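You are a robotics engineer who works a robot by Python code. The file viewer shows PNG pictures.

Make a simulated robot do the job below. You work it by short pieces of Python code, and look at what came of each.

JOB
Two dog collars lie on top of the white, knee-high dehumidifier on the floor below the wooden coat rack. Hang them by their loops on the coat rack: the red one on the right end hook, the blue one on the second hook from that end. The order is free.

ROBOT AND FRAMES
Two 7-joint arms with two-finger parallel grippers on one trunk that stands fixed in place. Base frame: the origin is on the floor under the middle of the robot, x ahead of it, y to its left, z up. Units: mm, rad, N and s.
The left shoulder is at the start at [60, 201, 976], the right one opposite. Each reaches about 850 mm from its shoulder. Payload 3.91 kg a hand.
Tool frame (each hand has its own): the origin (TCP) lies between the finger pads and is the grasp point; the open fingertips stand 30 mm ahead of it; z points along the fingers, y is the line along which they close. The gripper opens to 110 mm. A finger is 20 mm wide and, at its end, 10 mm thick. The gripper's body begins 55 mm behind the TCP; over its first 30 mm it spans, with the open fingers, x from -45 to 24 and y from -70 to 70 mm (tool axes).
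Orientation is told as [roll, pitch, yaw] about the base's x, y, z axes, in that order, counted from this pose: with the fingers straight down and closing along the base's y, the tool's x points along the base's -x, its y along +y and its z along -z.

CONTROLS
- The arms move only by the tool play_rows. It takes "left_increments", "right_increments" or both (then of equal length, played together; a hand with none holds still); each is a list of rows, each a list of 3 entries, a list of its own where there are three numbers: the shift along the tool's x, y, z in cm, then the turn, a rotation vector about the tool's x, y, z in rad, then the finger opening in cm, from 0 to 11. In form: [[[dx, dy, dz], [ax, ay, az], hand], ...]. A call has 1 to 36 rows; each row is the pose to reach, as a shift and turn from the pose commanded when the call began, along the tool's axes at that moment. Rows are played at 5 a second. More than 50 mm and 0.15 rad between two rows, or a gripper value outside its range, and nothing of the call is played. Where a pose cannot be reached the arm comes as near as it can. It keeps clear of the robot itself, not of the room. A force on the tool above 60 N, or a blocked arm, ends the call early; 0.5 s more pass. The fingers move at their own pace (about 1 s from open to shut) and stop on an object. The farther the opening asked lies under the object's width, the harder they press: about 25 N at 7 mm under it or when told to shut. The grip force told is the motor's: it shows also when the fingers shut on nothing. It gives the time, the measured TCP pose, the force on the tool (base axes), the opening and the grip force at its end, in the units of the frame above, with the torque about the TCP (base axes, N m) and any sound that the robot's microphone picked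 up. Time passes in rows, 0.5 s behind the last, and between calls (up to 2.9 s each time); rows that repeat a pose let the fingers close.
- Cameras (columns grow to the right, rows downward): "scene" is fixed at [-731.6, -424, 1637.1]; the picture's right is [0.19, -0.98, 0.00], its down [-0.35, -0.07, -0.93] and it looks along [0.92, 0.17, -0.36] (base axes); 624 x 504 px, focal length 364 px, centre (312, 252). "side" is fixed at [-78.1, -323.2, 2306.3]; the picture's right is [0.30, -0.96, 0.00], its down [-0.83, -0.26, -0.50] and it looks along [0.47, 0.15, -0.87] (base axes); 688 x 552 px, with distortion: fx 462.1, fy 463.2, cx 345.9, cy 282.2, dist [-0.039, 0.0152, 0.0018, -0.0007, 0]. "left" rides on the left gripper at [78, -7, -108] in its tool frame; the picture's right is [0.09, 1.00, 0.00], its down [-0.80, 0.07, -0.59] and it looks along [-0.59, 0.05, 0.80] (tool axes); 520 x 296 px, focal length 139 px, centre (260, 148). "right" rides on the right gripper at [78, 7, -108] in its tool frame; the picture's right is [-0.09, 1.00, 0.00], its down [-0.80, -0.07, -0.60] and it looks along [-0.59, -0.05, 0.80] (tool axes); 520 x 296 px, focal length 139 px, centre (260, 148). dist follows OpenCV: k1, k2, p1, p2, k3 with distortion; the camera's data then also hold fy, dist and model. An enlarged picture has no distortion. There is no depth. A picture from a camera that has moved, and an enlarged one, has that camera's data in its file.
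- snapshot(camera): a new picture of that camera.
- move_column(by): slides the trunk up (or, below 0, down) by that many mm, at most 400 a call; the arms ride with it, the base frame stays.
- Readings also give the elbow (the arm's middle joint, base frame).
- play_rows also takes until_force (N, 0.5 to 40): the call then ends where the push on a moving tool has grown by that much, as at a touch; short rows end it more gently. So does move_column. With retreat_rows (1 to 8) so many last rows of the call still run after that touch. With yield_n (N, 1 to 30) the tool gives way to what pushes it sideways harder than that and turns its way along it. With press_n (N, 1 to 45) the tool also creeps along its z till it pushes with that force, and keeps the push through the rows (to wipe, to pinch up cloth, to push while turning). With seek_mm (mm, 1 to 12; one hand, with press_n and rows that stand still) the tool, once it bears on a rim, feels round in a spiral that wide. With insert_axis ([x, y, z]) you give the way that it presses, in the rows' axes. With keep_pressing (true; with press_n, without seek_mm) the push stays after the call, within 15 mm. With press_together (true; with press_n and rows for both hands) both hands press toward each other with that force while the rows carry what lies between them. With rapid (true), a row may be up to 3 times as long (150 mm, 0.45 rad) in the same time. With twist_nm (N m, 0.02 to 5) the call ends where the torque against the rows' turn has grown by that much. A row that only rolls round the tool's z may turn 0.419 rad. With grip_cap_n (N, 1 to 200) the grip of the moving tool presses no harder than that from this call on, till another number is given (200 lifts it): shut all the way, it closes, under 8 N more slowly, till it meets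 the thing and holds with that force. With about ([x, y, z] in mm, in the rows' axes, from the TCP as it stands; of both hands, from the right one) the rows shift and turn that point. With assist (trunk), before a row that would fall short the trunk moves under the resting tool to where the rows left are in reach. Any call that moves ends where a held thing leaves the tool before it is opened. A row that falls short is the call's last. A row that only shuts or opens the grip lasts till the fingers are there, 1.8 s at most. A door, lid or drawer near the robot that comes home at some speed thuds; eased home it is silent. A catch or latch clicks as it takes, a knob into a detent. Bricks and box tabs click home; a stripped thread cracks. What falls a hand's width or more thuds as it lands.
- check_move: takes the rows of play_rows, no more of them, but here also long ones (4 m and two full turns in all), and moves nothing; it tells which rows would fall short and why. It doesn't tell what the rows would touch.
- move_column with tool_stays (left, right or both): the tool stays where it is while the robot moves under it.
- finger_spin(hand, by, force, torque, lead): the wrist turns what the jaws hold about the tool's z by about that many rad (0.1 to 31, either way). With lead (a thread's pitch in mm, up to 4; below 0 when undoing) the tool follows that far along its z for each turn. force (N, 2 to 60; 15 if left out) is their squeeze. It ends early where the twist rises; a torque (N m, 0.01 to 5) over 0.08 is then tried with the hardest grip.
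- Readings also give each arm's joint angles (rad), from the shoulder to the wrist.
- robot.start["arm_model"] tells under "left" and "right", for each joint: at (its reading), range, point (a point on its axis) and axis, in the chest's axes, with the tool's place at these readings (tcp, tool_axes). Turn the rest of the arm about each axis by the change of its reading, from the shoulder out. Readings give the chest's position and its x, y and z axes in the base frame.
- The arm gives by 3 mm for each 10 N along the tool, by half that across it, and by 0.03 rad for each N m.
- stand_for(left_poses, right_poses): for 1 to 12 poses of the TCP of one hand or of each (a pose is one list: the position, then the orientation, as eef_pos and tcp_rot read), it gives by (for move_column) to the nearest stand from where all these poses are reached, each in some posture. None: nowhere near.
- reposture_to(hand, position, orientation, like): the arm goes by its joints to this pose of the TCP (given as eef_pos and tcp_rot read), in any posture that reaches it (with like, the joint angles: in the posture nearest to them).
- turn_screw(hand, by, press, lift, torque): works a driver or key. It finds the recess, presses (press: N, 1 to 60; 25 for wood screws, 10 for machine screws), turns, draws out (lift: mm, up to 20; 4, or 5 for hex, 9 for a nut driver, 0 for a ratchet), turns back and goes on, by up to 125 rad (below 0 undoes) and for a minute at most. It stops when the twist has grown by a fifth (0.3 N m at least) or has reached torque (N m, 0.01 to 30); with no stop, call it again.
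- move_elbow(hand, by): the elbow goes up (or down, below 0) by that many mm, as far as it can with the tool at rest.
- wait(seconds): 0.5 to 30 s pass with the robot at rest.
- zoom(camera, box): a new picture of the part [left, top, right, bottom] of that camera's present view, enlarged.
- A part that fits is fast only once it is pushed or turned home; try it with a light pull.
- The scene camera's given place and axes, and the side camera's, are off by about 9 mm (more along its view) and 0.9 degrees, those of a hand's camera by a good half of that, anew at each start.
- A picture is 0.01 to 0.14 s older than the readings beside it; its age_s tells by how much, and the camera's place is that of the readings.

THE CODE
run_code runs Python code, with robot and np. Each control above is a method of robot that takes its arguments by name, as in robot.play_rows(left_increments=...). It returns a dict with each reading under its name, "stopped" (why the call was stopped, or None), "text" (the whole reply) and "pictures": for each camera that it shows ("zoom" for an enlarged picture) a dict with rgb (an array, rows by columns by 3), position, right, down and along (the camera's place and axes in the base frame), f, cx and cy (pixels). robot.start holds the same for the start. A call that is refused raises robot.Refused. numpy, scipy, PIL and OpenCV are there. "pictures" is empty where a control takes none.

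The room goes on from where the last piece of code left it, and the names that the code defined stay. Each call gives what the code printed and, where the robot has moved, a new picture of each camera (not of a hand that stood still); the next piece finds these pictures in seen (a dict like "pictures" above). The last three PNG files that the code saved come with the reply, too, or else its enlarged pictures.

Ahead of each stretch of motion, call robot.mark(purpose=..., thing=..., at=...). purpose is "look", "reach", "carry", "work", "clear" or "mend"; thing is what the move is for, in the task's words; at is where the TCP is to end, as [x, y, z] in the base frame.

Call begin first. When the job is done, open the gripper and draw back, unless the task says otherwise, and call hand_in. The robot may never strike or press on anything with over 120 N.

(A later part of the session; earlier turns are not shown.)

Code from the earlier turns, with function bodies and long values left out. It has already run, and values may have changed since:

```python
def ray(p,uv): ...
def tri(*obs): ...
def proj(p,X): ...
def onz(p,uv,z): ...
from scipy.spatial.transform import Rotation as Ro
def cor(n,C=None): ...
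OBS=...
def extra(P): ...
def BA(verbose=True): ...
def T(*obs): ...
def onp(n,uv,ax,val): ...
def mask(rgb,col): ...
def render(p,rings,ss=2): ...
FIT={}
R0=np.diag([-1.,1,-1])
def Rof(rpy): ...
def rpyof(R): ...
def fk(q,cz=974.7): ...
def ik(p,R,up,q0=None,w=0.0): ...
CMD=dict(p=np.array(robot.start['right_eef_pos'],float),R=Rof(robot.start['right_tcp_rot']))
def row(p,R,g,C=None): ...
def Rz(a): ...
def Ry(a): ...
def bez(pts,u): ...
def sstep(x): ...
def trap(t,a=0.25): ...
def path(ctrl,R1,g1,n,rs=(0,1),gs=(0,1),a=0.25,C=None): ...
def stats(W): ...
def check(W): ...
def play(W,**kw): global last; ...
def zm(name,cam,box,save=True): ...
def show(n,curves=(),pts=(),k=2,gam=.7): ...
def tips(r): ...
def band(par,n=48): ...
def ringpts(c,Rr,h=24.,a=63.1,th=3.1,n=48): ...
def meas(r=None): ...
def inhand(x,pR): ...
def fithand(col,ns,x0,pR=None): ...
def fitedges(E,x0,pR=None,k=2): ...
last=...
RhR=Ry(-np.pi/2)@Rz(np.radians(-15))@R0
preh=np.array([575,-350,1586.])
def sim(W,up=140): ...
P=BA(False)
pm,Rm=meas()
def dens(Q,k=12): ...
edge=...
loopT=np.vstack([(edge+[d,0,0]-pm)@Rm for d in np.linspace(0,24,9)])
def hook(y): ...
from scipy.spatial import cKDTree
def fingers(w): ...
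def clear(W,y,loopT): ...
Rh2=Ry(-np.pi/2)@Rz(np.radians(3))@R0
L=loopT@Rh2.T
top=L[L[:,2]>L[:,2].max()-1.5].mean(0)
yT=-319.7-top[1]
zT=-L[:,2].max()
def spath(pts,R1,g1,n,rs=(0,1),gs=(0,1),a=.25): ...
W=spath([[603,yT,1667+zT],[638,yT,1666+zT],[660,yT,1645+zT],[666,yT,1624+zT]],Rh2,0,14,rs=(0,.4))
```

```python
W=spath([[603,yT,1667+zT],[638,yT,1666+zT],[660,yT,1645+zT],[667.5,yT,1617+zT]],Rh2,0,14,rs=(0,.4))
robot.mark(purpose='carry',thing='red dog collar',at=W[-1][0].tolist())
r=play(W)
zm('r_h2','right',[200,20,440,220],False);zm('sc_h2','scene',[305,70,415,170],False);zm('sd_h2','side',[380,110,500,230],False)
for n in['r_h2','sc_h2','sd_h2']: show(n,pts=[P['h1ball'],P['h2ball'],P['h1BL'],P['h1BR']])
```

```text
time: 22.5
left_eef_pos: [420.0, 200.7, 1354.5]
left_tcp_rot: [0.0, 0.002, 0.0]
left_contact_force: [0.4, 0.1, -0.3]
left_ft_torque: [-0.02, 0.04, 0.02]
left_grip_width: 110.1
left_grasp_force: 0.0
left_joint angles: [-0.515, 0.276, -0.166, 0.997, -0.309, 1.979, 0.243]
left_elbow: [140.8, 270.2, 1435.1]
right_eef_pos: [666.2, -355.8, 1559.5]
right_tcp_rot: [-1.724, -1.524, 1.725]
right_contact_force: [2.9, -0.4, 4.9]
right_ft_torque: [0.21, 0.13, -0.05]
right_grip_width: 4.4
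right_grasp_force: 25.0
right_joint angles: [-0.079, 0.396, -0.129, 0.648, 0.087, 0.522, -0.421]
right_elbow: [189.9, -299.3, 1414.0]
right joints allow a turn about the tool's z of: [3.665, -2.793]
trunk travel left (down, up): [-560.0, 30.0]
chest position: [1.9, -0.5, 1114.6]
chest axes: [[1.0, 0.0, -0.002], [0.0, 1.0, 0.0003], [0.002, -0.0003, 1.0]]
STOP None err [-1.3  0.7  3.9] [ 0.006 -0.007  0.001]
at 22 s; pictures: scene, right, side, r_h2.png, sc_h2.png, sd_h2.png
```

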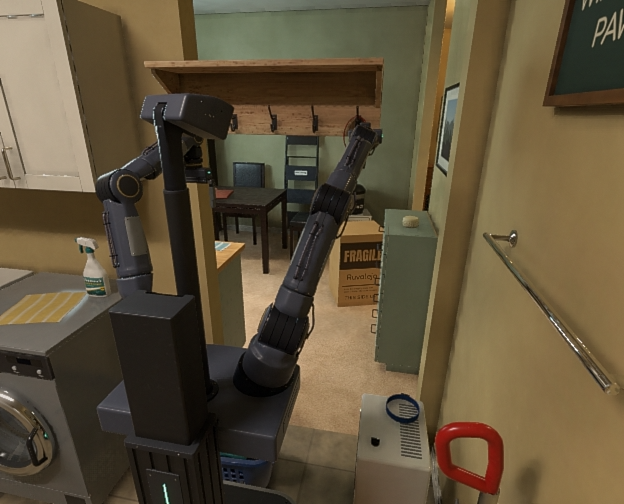

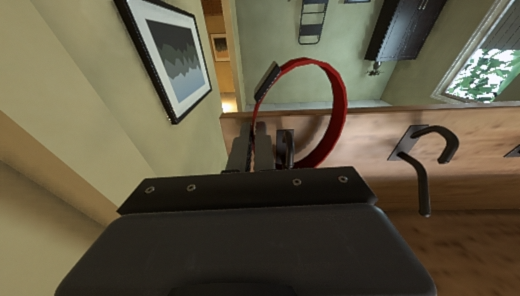

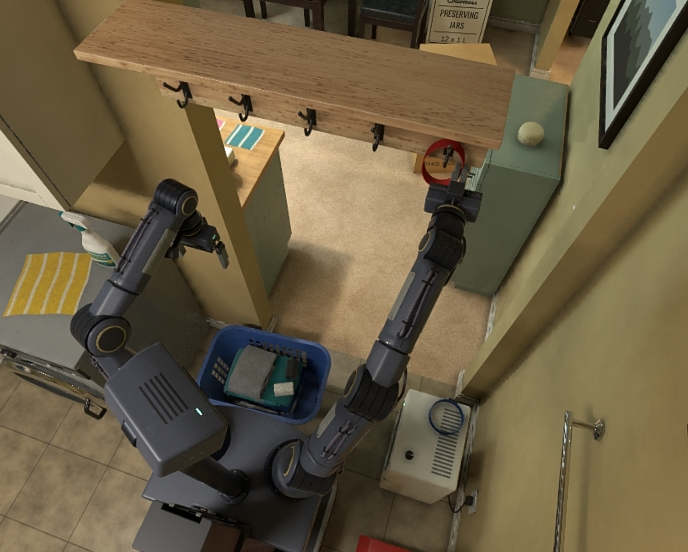

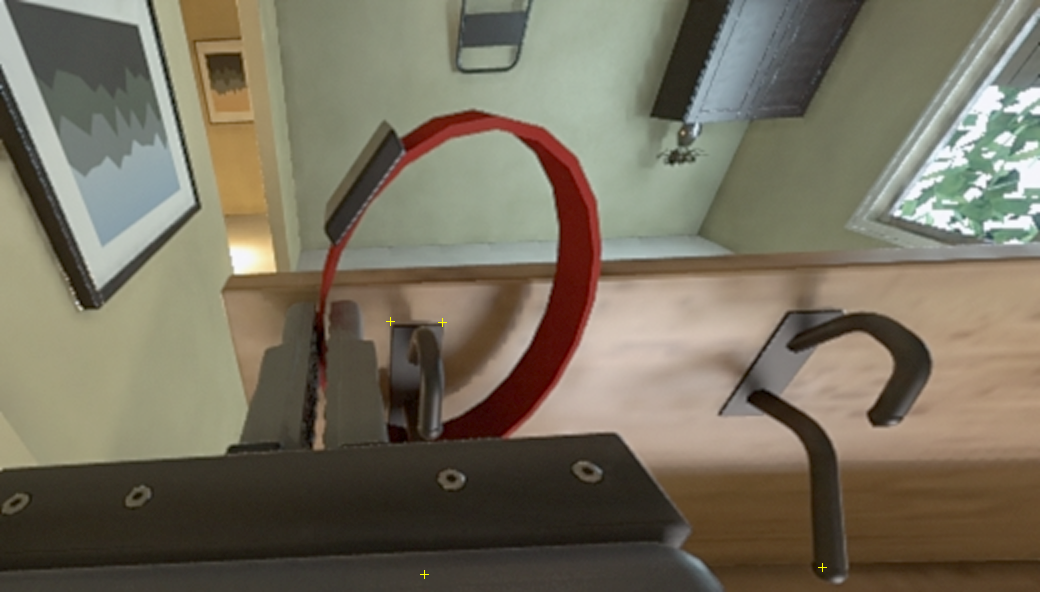

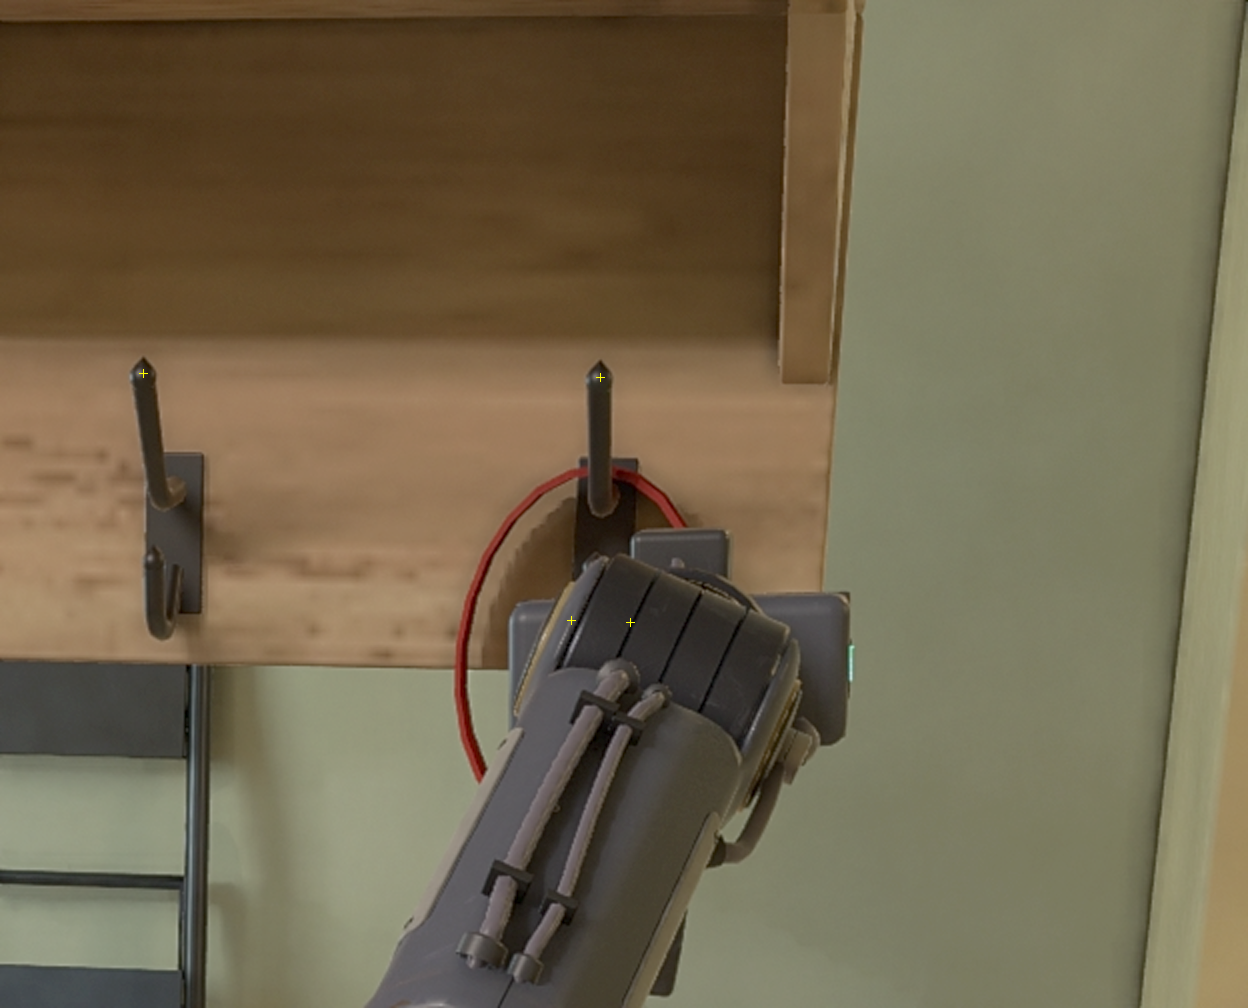

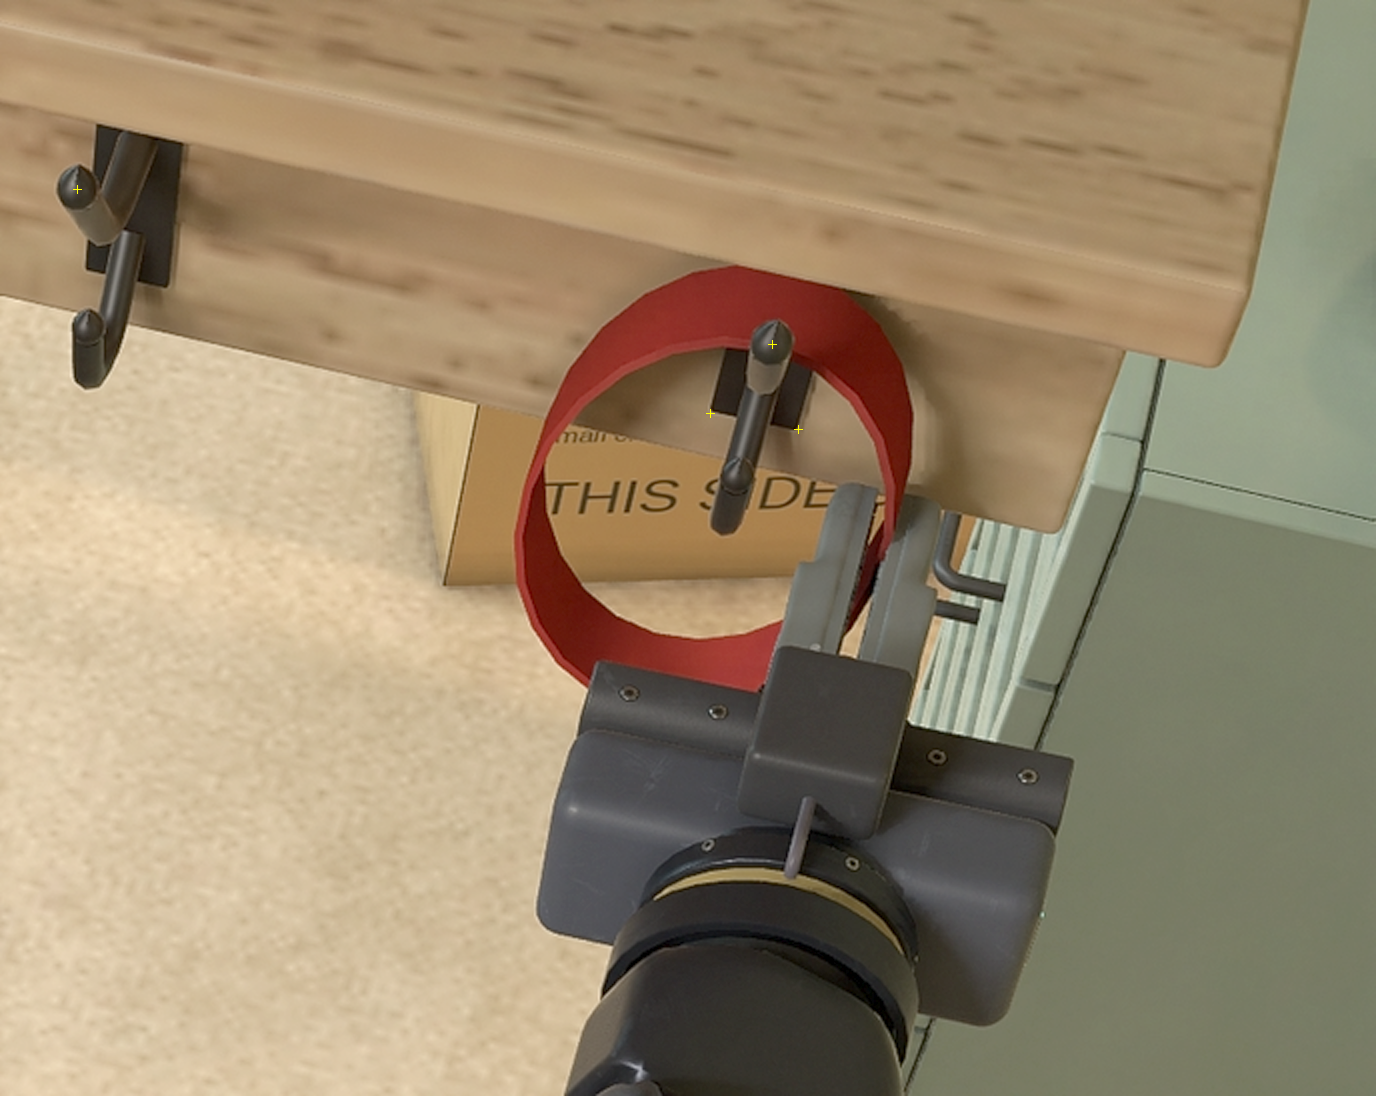

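```python
p0=CMD['p'].copy();Rc=CMD['R']
W=[(p0,Rc,1.8),(p0+[0,-5,1],Rc,2.9),(p0+[-2,-12,1],Rc,4.),(p0+[-8,-17,1],Rc,4.),(p0+[-20,-20,0],Rc,4.),(p0+[-38,-21,-2],Rc,4.),(p0+[-57,-21,-5],Rc,4.),(p0+[-70,-21,-9],Rc,4.),(p0+[-75,-21,-11],Rc,4.)]
robot.mark(purpose='clear',thing='red dog collar',at=W[-1][0].tolist())
r=play(W)
zm('r_h3','right',[200,20,440,220],False);zm('sd_h3','side',[380,110,500,230],False);zm('sd_c2','side',[385,385,485,485],False)
for n in['r_h3','sd_h3']: show(n)
b=band(FIT['blue']);show('sd_c2',[b[0],b[3]],[P['knob']])
```

```text
time: 25.8
left_eef_pos: [419.9, 200.6, 1354.6]
left_tcp_rot: [0.0, 0.002, 0.0]
left_contact_force: [0.8, -0.2, 0.0]
left_ft_torque: [0.03, 0.0, 0.04]
left_grip_width: 110.1
left_grasp_force: 0.0
left_joint angles: [-0.513, 0.278, -0.166, 0.993, -0.309, 1.979, 0.243]
left_elbow: [143.1, 271.6, 1438.3]
right_eef_pos: [592.3, -377.9, 1545.6]
right_tcp_rot: [-1.654, -1.516, 1.657]
right_contact_force: [-0.6, 0.0, 0.4]
right_ft_torque: [0.01, -0.01, 0.04]
right_grip_width: 40.5
right_grasp_force: 0.1
right_joint angles: [0.009, 0.12, -0.058, 1.025, 0.168, 0.426, -0.55]
right_elbow: [102.7, -317.5, 1428.7]
right joints allow a turn about the tool's z of: [3.665, -2.618]
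trunk travel left (down, up): [-559.0, 31.0]
chest position: [1.3, 0.1, 1114.9]
chest axes: [[1.0, 0.0, -0.0015], [0.0, 1.0, 0.0004], [0.0015, -0.0004, 1.0]]
STOP None err [-0.2 -0.4  1. ] [-0.002 -0.005  0.003]
at 26 s; pictures: scene, right, side, r_h3.png, sd_h3.png, sd_c2.png
```

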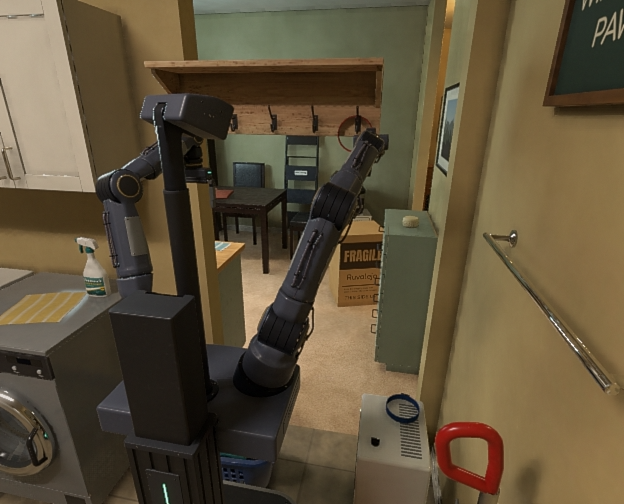

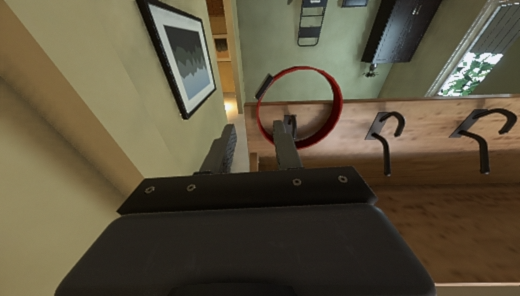

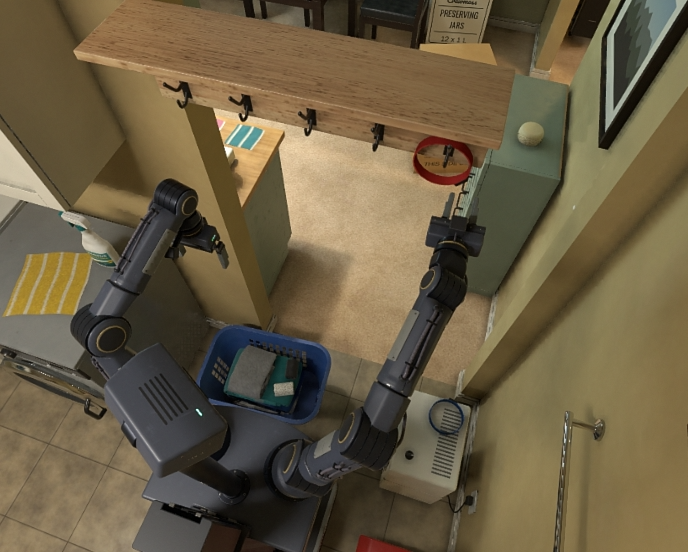

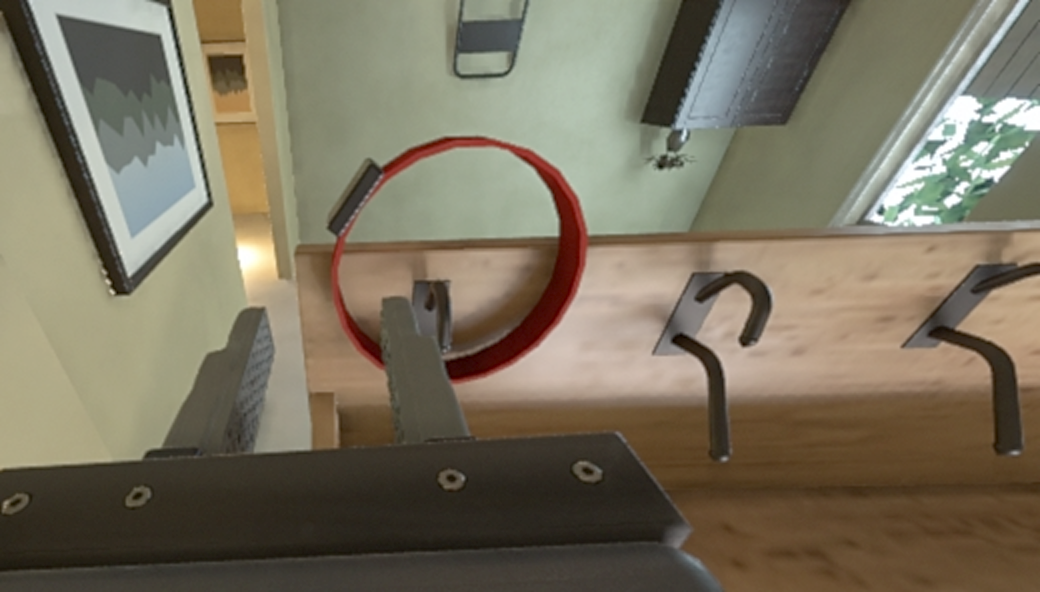

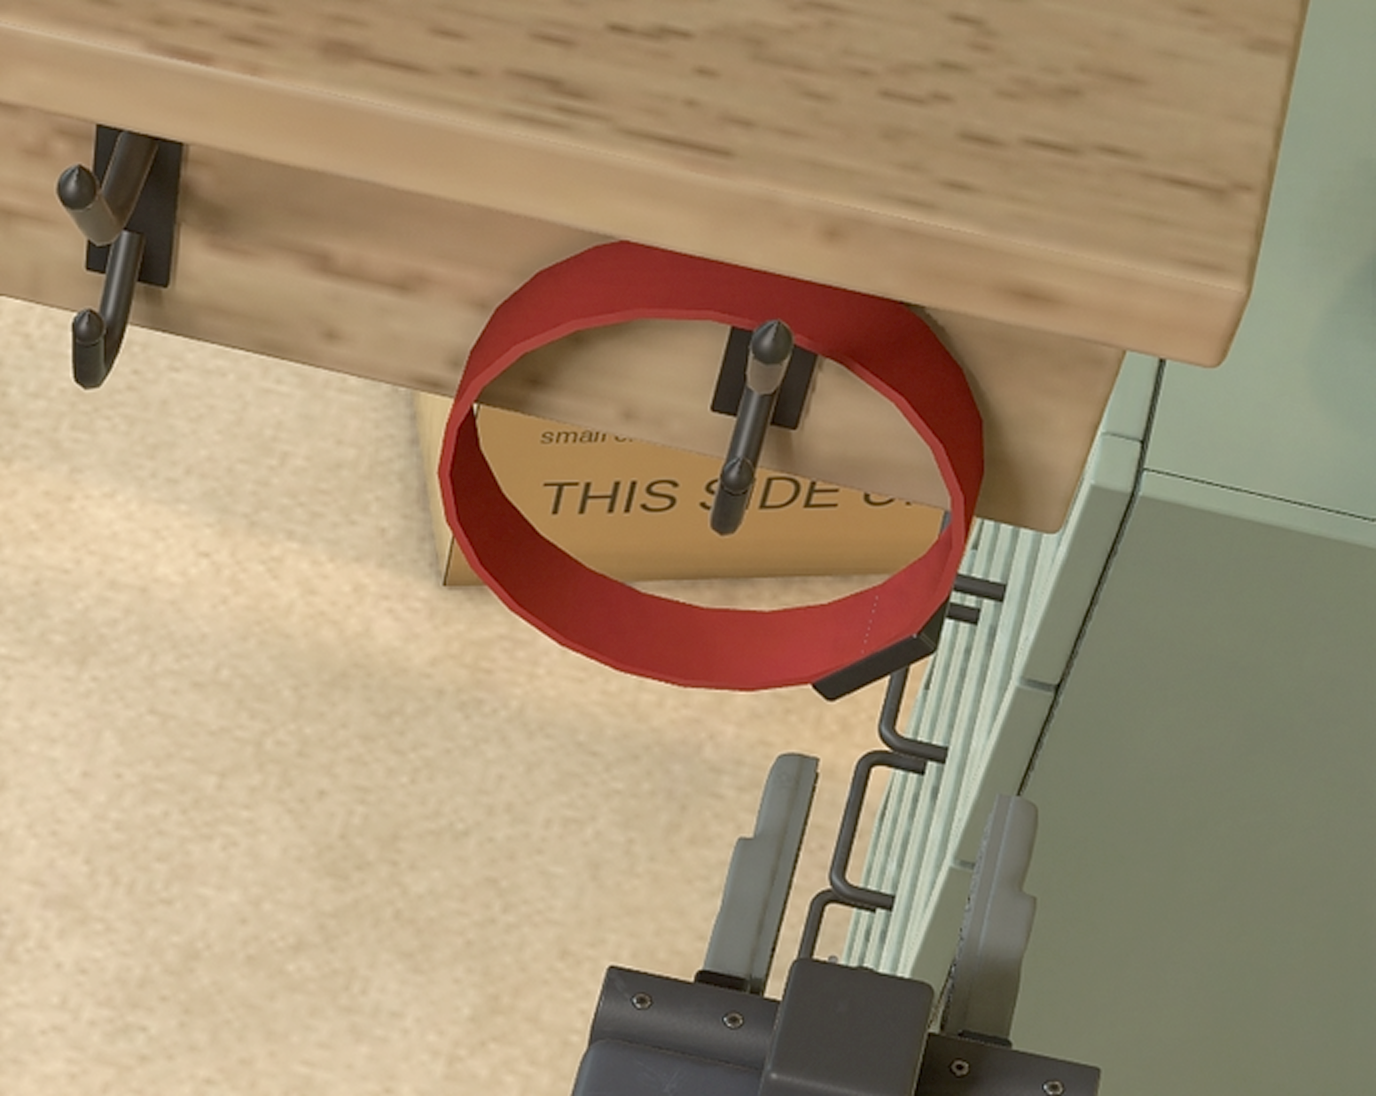

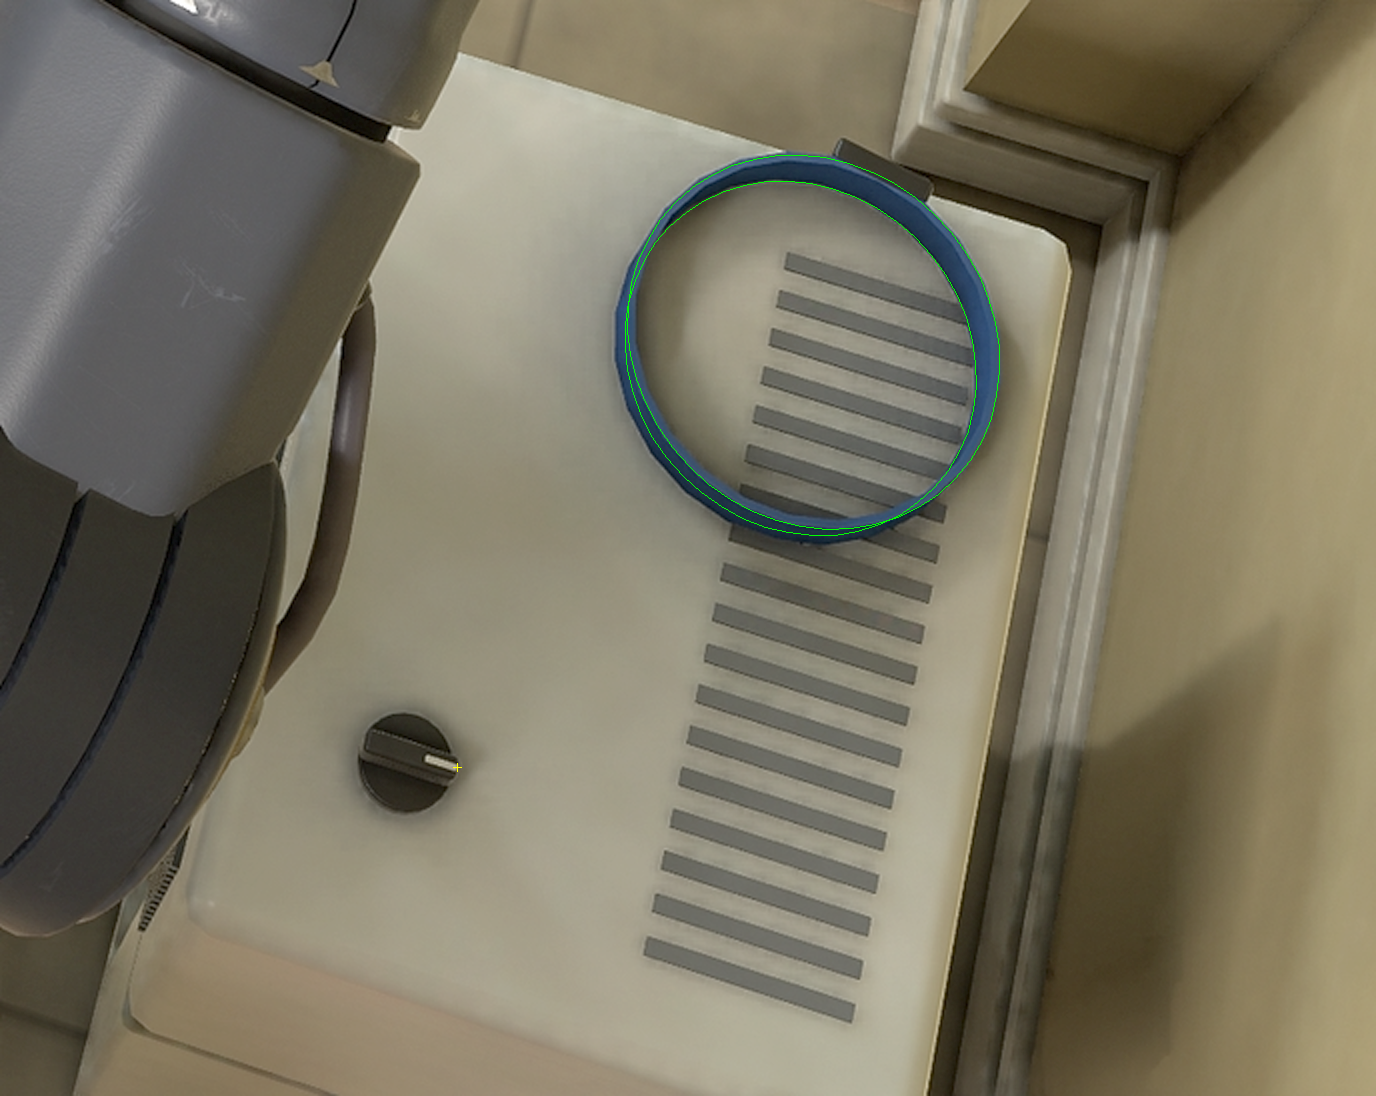

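```python
angB=np.radians(101);cB=FIT['blue'][:2]
gB=np.r_[cB+62.7*np.array([np.cos(angB),np.sin(angB)]),564.5]
RgB=Rz(angB-np.pi/2)@R0
preB=gB+[0,0,45]
W=path([[560,-390,1400],[520,-470,1100],preB+[0,0,220],preB],RgB,3.6,30,rs=(0.0,.72),a=.2)
sim(W)
if check(W):
    robot.mark(purpose='reach',thing='blue dog collar',at=gB.tolist())
    r=play(W)
    zm('r_pb','right',[130,40,330,170],False);zm('sc_pb','scene',[350,360,445,450],False)
    for n in['r_pb','sc_pb']: show(n,[b[0],b[3]],tips(last))
```

```text
[ 592. -378. 1541.] [ 0.01  0.13 -0.06  1.03  0.17  0.42 -0.55] 0.0 [ 102. -317. 1430.] [ 387. -378. 1541.]
[ 582. -384. 1493.] [ 0.09  0.06 -0.03  1.23  0.36  0.34 -0.75] 0.0 [  80. -319. 1431.] [ 377. -384. 1500.]
[ 563. -402. 1390.] [ 0.16  0.02 -0.09  1.4   0.37  0.45 -0.81] 0.0 [  67. -319. 1432.] [ 366. -405. 1448.]
[ 542. -424. 1274.] [ 0.22  0.08 -0.15  1.5   0.26  0.6  -0.81] 0.0 [  83. -322. 1430.] [ 374. -430. 1391.]
[ 520. -447. 1158.] [ 0.27  0.21 -0.23  1.53  0.14  0.71 -0.81] 0.0 [ 127. -332. 1419.] [ 398. -453. 1323.]
[ 499. -467. 1042.] [ 0.3   0.43 -0.3   1.49  0.03  0.8  -0.79] 0.0 [ 194. -346. 1390.] [ 435. -471. 1237.]
[ 478. -485.  925.] [ 0.34  0.72 -0.36  1.38 -0.04  0.85 -0.77] 0.0 [ 268. -359. 1330.] [ 471. -486. 1130.]
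[ 459. -499.  808.] [ 0.47  0.95 -0.33  1.34 -0.02  0.67 -0.82] 0.0 [ 303. -386. 1258.] [ 459. -499. 1013.]
[ 446. -508.  693.] [ 0.6   1.21 -0.29  1.18 -0.    0.54 -0.86] 0.0 [ 321. -409. 1166.] [ 446. -508.  898.]
[ 443. -510.  623.] [ 0.66  1.4  -0.28  1.    0.    0.52 -0.87] 0.0 [ 322. -413. 1099.] [ 443. -510.  828.]
[ 443. -510.  610.] [ 0.67  1.44 -0.28  0.96  0.    0.52 -0.87] 0.0 [ 322. -412. 1085.] [ 443. -510.  815.]
(30, np.float64(39.9), 0.107) every row is in reach
time: 32.9
left_eef_pos: [421.4, 200.8, 1353.9]
left_tcp_rot: [0.0, 0.002, 0.0]
left_contact_force: [0.0, 0.1, -0.3]
left_ft_torque: [0.01, -0.01, -0.02]
left_grip_width: 110.1
left_grasp_force: 0.1
left_joint angles: [-0.515, 0.274, -0.166, 1.002, -0.309, 1.976, 0.244]
left_elbow: [140.0, 271.0, 1440.6]
right_eef_pos: [445.5, -512.0, 608.8]
right_tcp_rot: [-0.001, -0.008, 0.191]
right_contact_force: [-0.1, 0.2, -1.2]
right_ft_torque: [-0.04, 0.04, 0.0]
right_grip_width: 37.3
right_grasp_force: 0.1
right_joint angles: [0.675, 1.436, -0.271, 0.962, 0.009, 0.517, -0.88]
right_elbow: [321.2, -413.0, 1086.4]
right joints allow a turn about the tool's z of: [4.363, -2.618]
trunk travel left (down, up): [-559.0, 31.0]
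chest position: [1.8, -1.4, 1115.7]
chest axes: [[1.0, 0.0, -0.0019], [0.0, 1.0, 0.0008], [0.0019, -0.0008, 1.0]]
STOP None err [ 2.7 -2.2 -0.7] [ 0.001 -0.008 -0.001]
at 33 s; pictures: scene, right, side, r_pb.png, sc_pb.png
```

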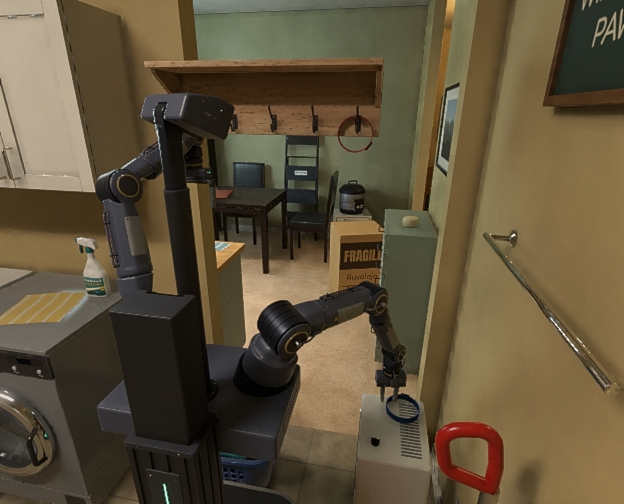

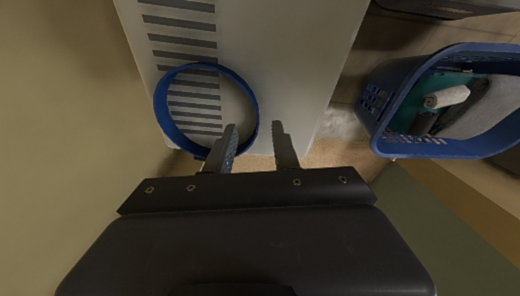

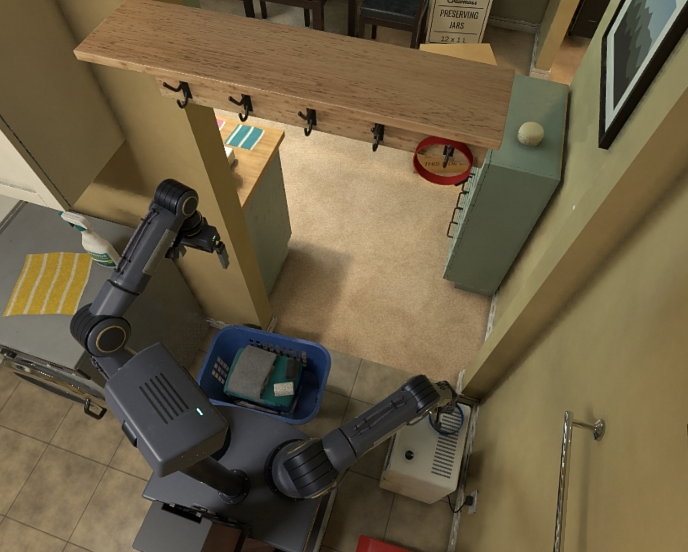

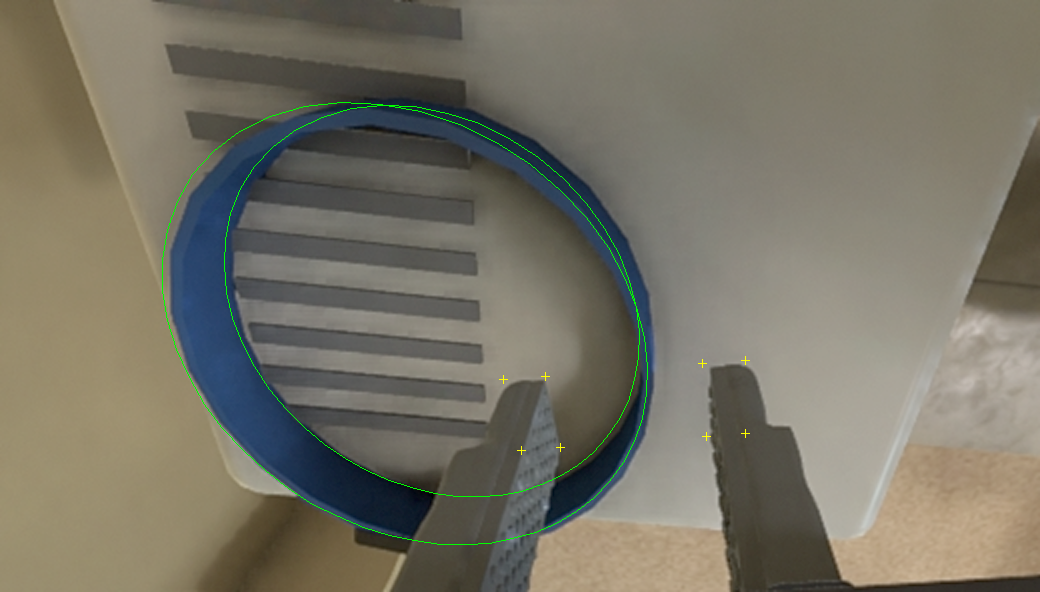

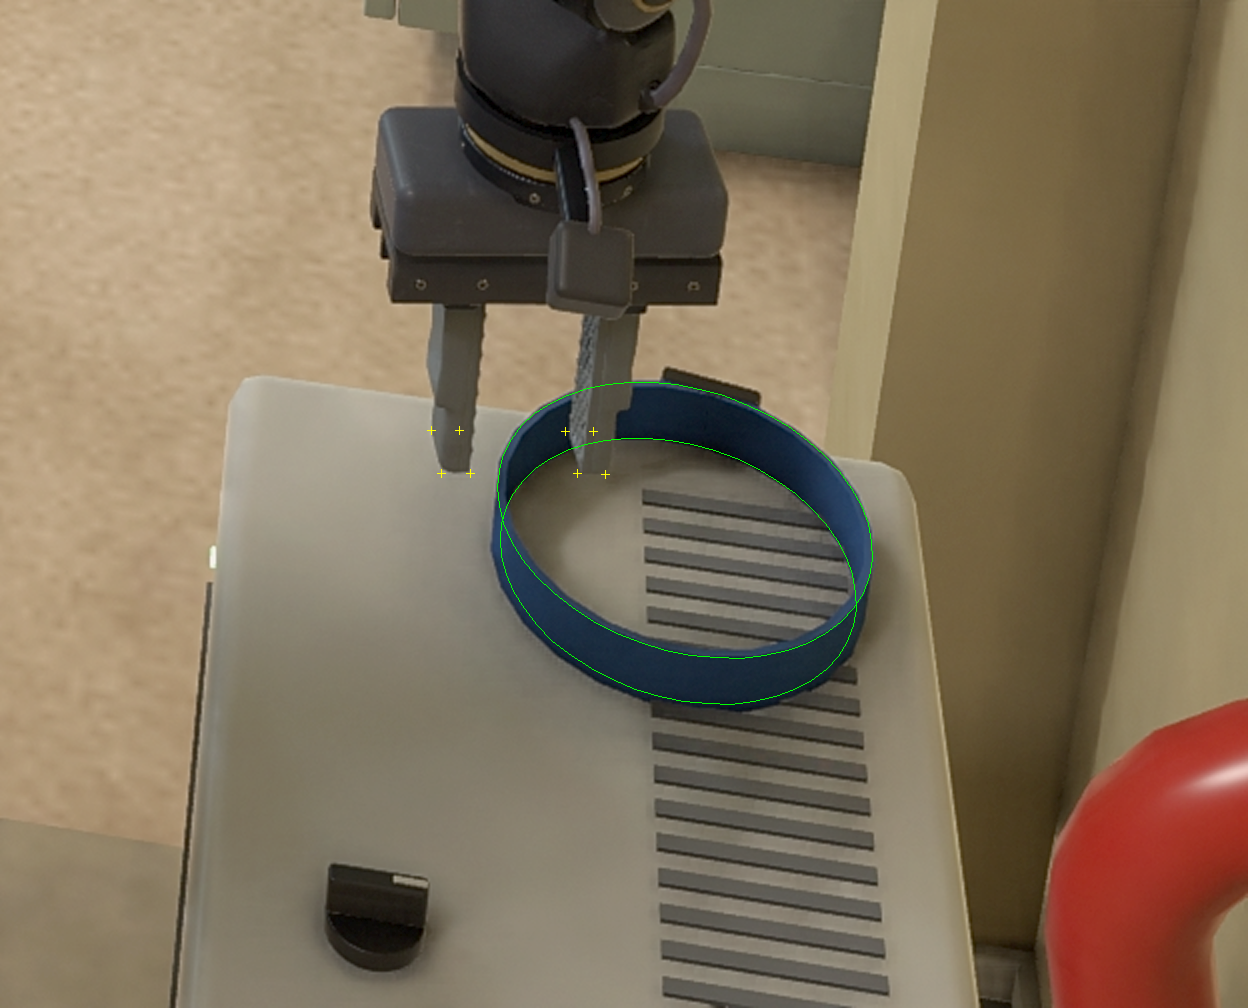

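```python
CMD['p']=CMD['p']+[2.3,-2.0,0.3];CMD['R']=Ry(-0.006)@CMD['R']
gB=gB+[0,0.7,0]
W=path([gB],RgB,2.4,6,a=.4)+[(gB,RgB,0.)]
robot.mark(purpose='reach',thing='blue dog collar',at=gB.tolist())
r=play(W)
zm('r_gb','right',[90,40,330,190],False);zm('sc_gb','scene',[350,360,445,450],False)
for n in['r_gb','sc_gb']: show(n,[b[0],b[3]])
```

```text
time: 34.9
left_eef_pos: [421.4, 200.9, 1353.9]
left_tcp_rot: [0.0, 0.002, 0.0]
left_contact_force: [-0.5, -0.4, 0.8]
left_ft_torque: [-0.01, 0.01, -0.02]
left_grip_width: 110.1
left_grasp_force: 0.0
left_joint angles: [-0.515, 0.274, -0.166, 1.002, -0.309, 1.976, 0.244]
left_elbow: [140.0, 271.0, 1440.6]
right_eef_pos: [444.1, -509.4, 564.7]
right_tcp_rot: [0.003, 0.005, 0.187]
right_contact_force: [0.9, -0.7, 2.1]
right_ft_torque: [-0.07, -0.05, 0.02]
right_grip_width: 2.8
right_grasp_force: 24.5
right_joint angles: [0.707, 1.58, -0.276, 0.792, 0.003, 0.552, -0.866]
right_elbow: [314.8, -406.6, 1042.3]
right joints allow a turn about the tool's z of: [4.363, -2.443]
trunk travel left (down, up): [-559.0, 31.0]
chest position: [1.7, -1.3, 1115.7]
chest axes: [[1.0, 0.0, -0.0019], [0.0, 1.0, 0.0008], [0.0019, -0.0008, 1.0]]
STOP None err [ 1.3 -0.3  0.2] [ 0.002  0.005 -0.005]
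at 35 s; pictures: scene, right, side, r_gb.png, sc_gb.png
```

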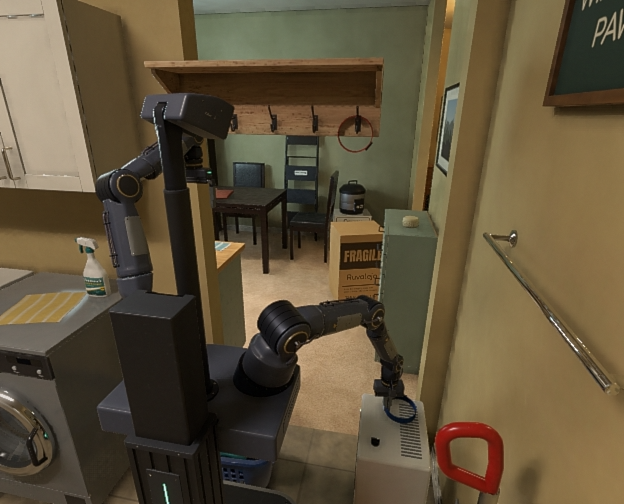

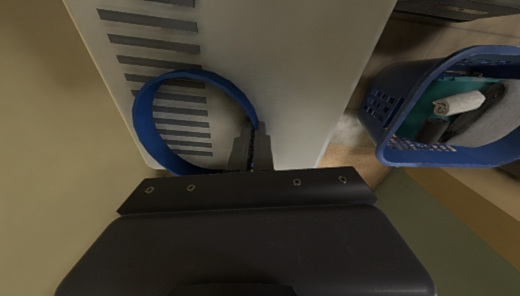

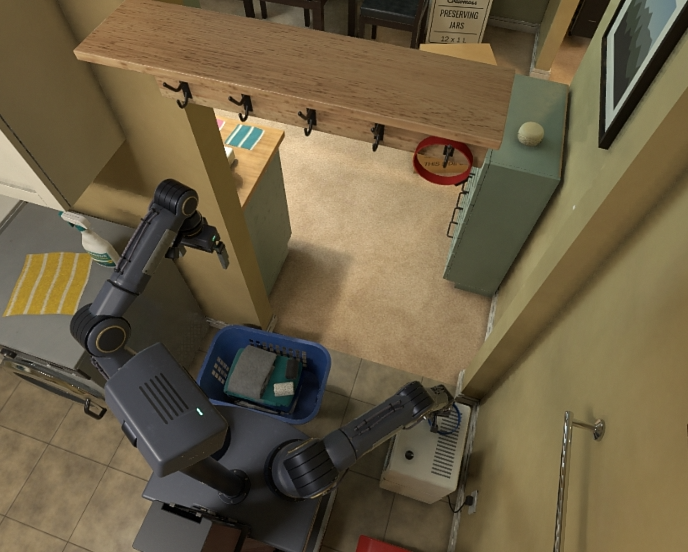

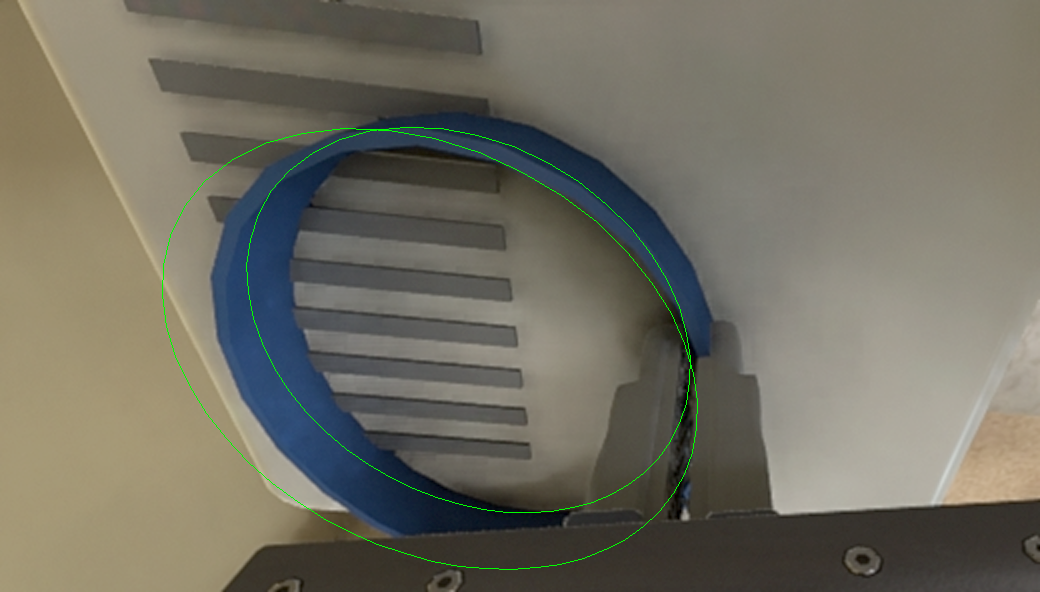

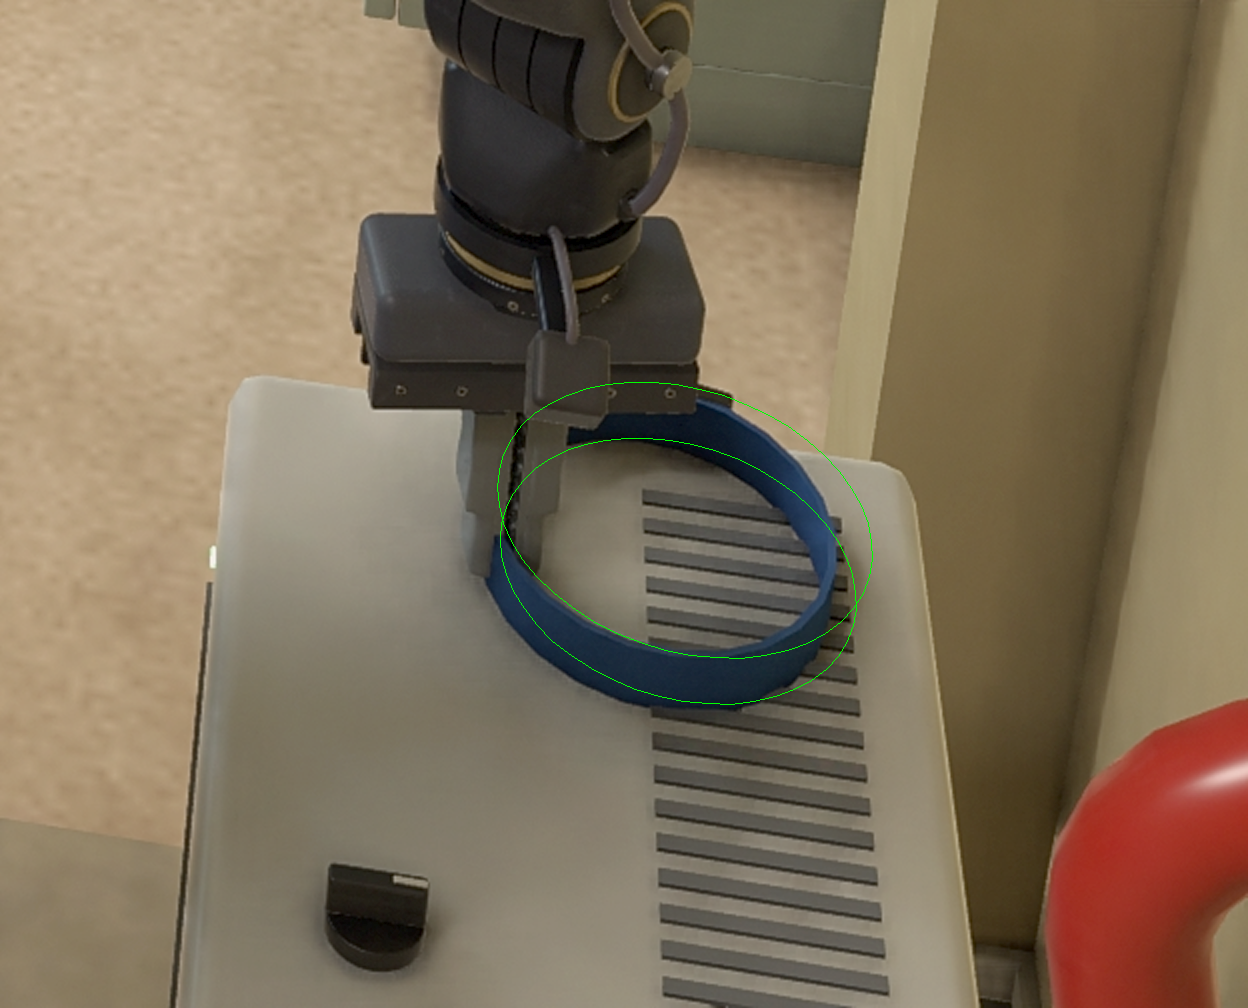

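```python
CMD['R']=Ry(0.003)@CMD['R']
RhB=Ry(-np.pi/2)@R0
prehB=np.array([572,-108,1598.])
W=path([gB+[0,0,260],[520,-450,1100],[560,-150,1420],prehB],RhB,0.,34,rs=(0.3,1.0),a=.2)
sim(W)
if check(W):
    robot.mark(purpose='carry',thing='blue dog collar',at=prehB.tolist())
    r=play(W)
    zm('r_hb','right',[90,30,330,210],False);zm('sc_hb','scene',[265,75,375,175],False);zm('sd_hb','side',[305,95,425,215],False)
    for n in['r_hb','sc_hb','sd_hb']: show(n,pts=[P['h1ball'],P['h2ball'],P['h2BR']])
```

```text
[ 443. -509.  568.] [ 0.71  1.58 -0.28  0.79  0.    0.55 -0.87] 0.0 [ 316. -407. 1038.] [ 443. -509.  773.]
[ 444. -508.  613.] [ 0.66  1.43 -0.28  0.97  0.    0.52 -0.86] 0.0 [ 323. -411. 1089.] [ 444. -508.  818.]
[ 451. -500.  714.] [ 0.56  1.16 -0.3   1.23 -0.    0.55 -0.84] 0.0 [ 322. -402. 1185.] [ 451. -500.  919.]
[ 466. -477.  835.] [ 0.39  0.89 -0.35  1.4  -0.03  0.69 -0.77] 0.0 [ 301. -369. 1282.] [ 466. -477. 1040.]
[ 484. -440.  953.] [ 0.21  0.65 -0.39  1.46 -0.07  0.87 -0.66] 0.0 [ 259. -334. 1353.] [ 477. -441. 1158.]
[ 502. -392. 1067.] [ 0.05  0.37 -0.37  1.59 -0.07  0.82 -0.55] 0.0 [ 180. -316. 1409.] [ 444. -397. 1263.]
[ 520. -336. 1177.] [-0.13  0.15 -0.32  1.64 -0.16  0.73 -0.33] 0.0 [ 109. -310. 1431.] [ 408. -344. 1348.]
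[ 537. -274. 1284.] [-0.3   0.03 -0.23  1.63 -0.41  0.64  0.03] 0.0 [  70. -314. 1434.] [ 379. -283. 1416.]
[ 551. -210. 1391.] [-0.45  0.03 -0.12  1.53 -0.8   0.59  0.49] 0.0 [  68. -313. 1434.] [ 363. -217. 1471.]
[ 563. -150. 1497.] [-0.61  0.13 -0.07  1.35 -1.22  0.61  0.87] 0.0 [  94. -293. 1438.] [ 360. -152. 1521.]
[ 570. -116. 1572.] [-0.68  0.25 -0.03  1.08 -1.25  0.69  0.83] 0.0 [ 124. -264. 1441.] [ 365. -116. 1573.]
[ 572. -108. 1598.] [-0.69  0.31  0.    0.94 -1.2   0.75  0.73] 0.0 [ 139. -250. 1440.] [ 367. -108. 1598.]
(34, np.float64(41.6), 0.098) every row is in reach
time: 36.9
left_eef_pos: [421.6, 200.7, 1353.9]
left_tcp_rot: [0.001, 0.002, 0.0]
left_contact_force: [0.0, 0.8, 0.1]
left_ft_torque: [-0.06, 0.0, 0.01]
left_grip_width: 110.1
left_grasp_force: 0.0
left_joint angles: [-0.515, 0.274, -0.166, 1.002, -0.309, 1.976, 0.244]
left_elbow: [140.0, 271.0, 1440.6]
right_eef_pos: [453.9, -497.2, 730.8]
right_tcp_rot: [0.001, 0.003, 0.189]
right_contact_force: [0.1, 0.8, -0.3]
right_ft_torque: [-0.01, 0.0, 0.01]
right_grip_width: 0.0
right_grasp_force: 17.4
right_joint angles: [0.539, 1.115, -0.3, 1.274, -0.019, 0.557, -0.819]
right_elbow: [319.9, -400.1, 1201.4]
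right joints allow a turn about the tool's z of: [4.538, -2.793]
trunk travel left (down, up): [-560.0, 30.0]
chest position: [1.9, -1.4, 1115.6]
chest axes: [[1.0, 0.0, -0.002], [0.0, 1.0, 0.0009], [0.002, -0.0009, 1.0]]
stopped in row 8 (right hand): the held thing left the tool; the commanded pose is now the measured one
STOP stopped in row 8 (right hand): the held thing left the tool; the commanded pose is now the measured one err [-118.1 -389.2 -867.2] [-0.148  1.569  0.149]
at 37 s; pictures: scene, right, side, r_hb.png, sc_hb.png, sd_hb.png
```

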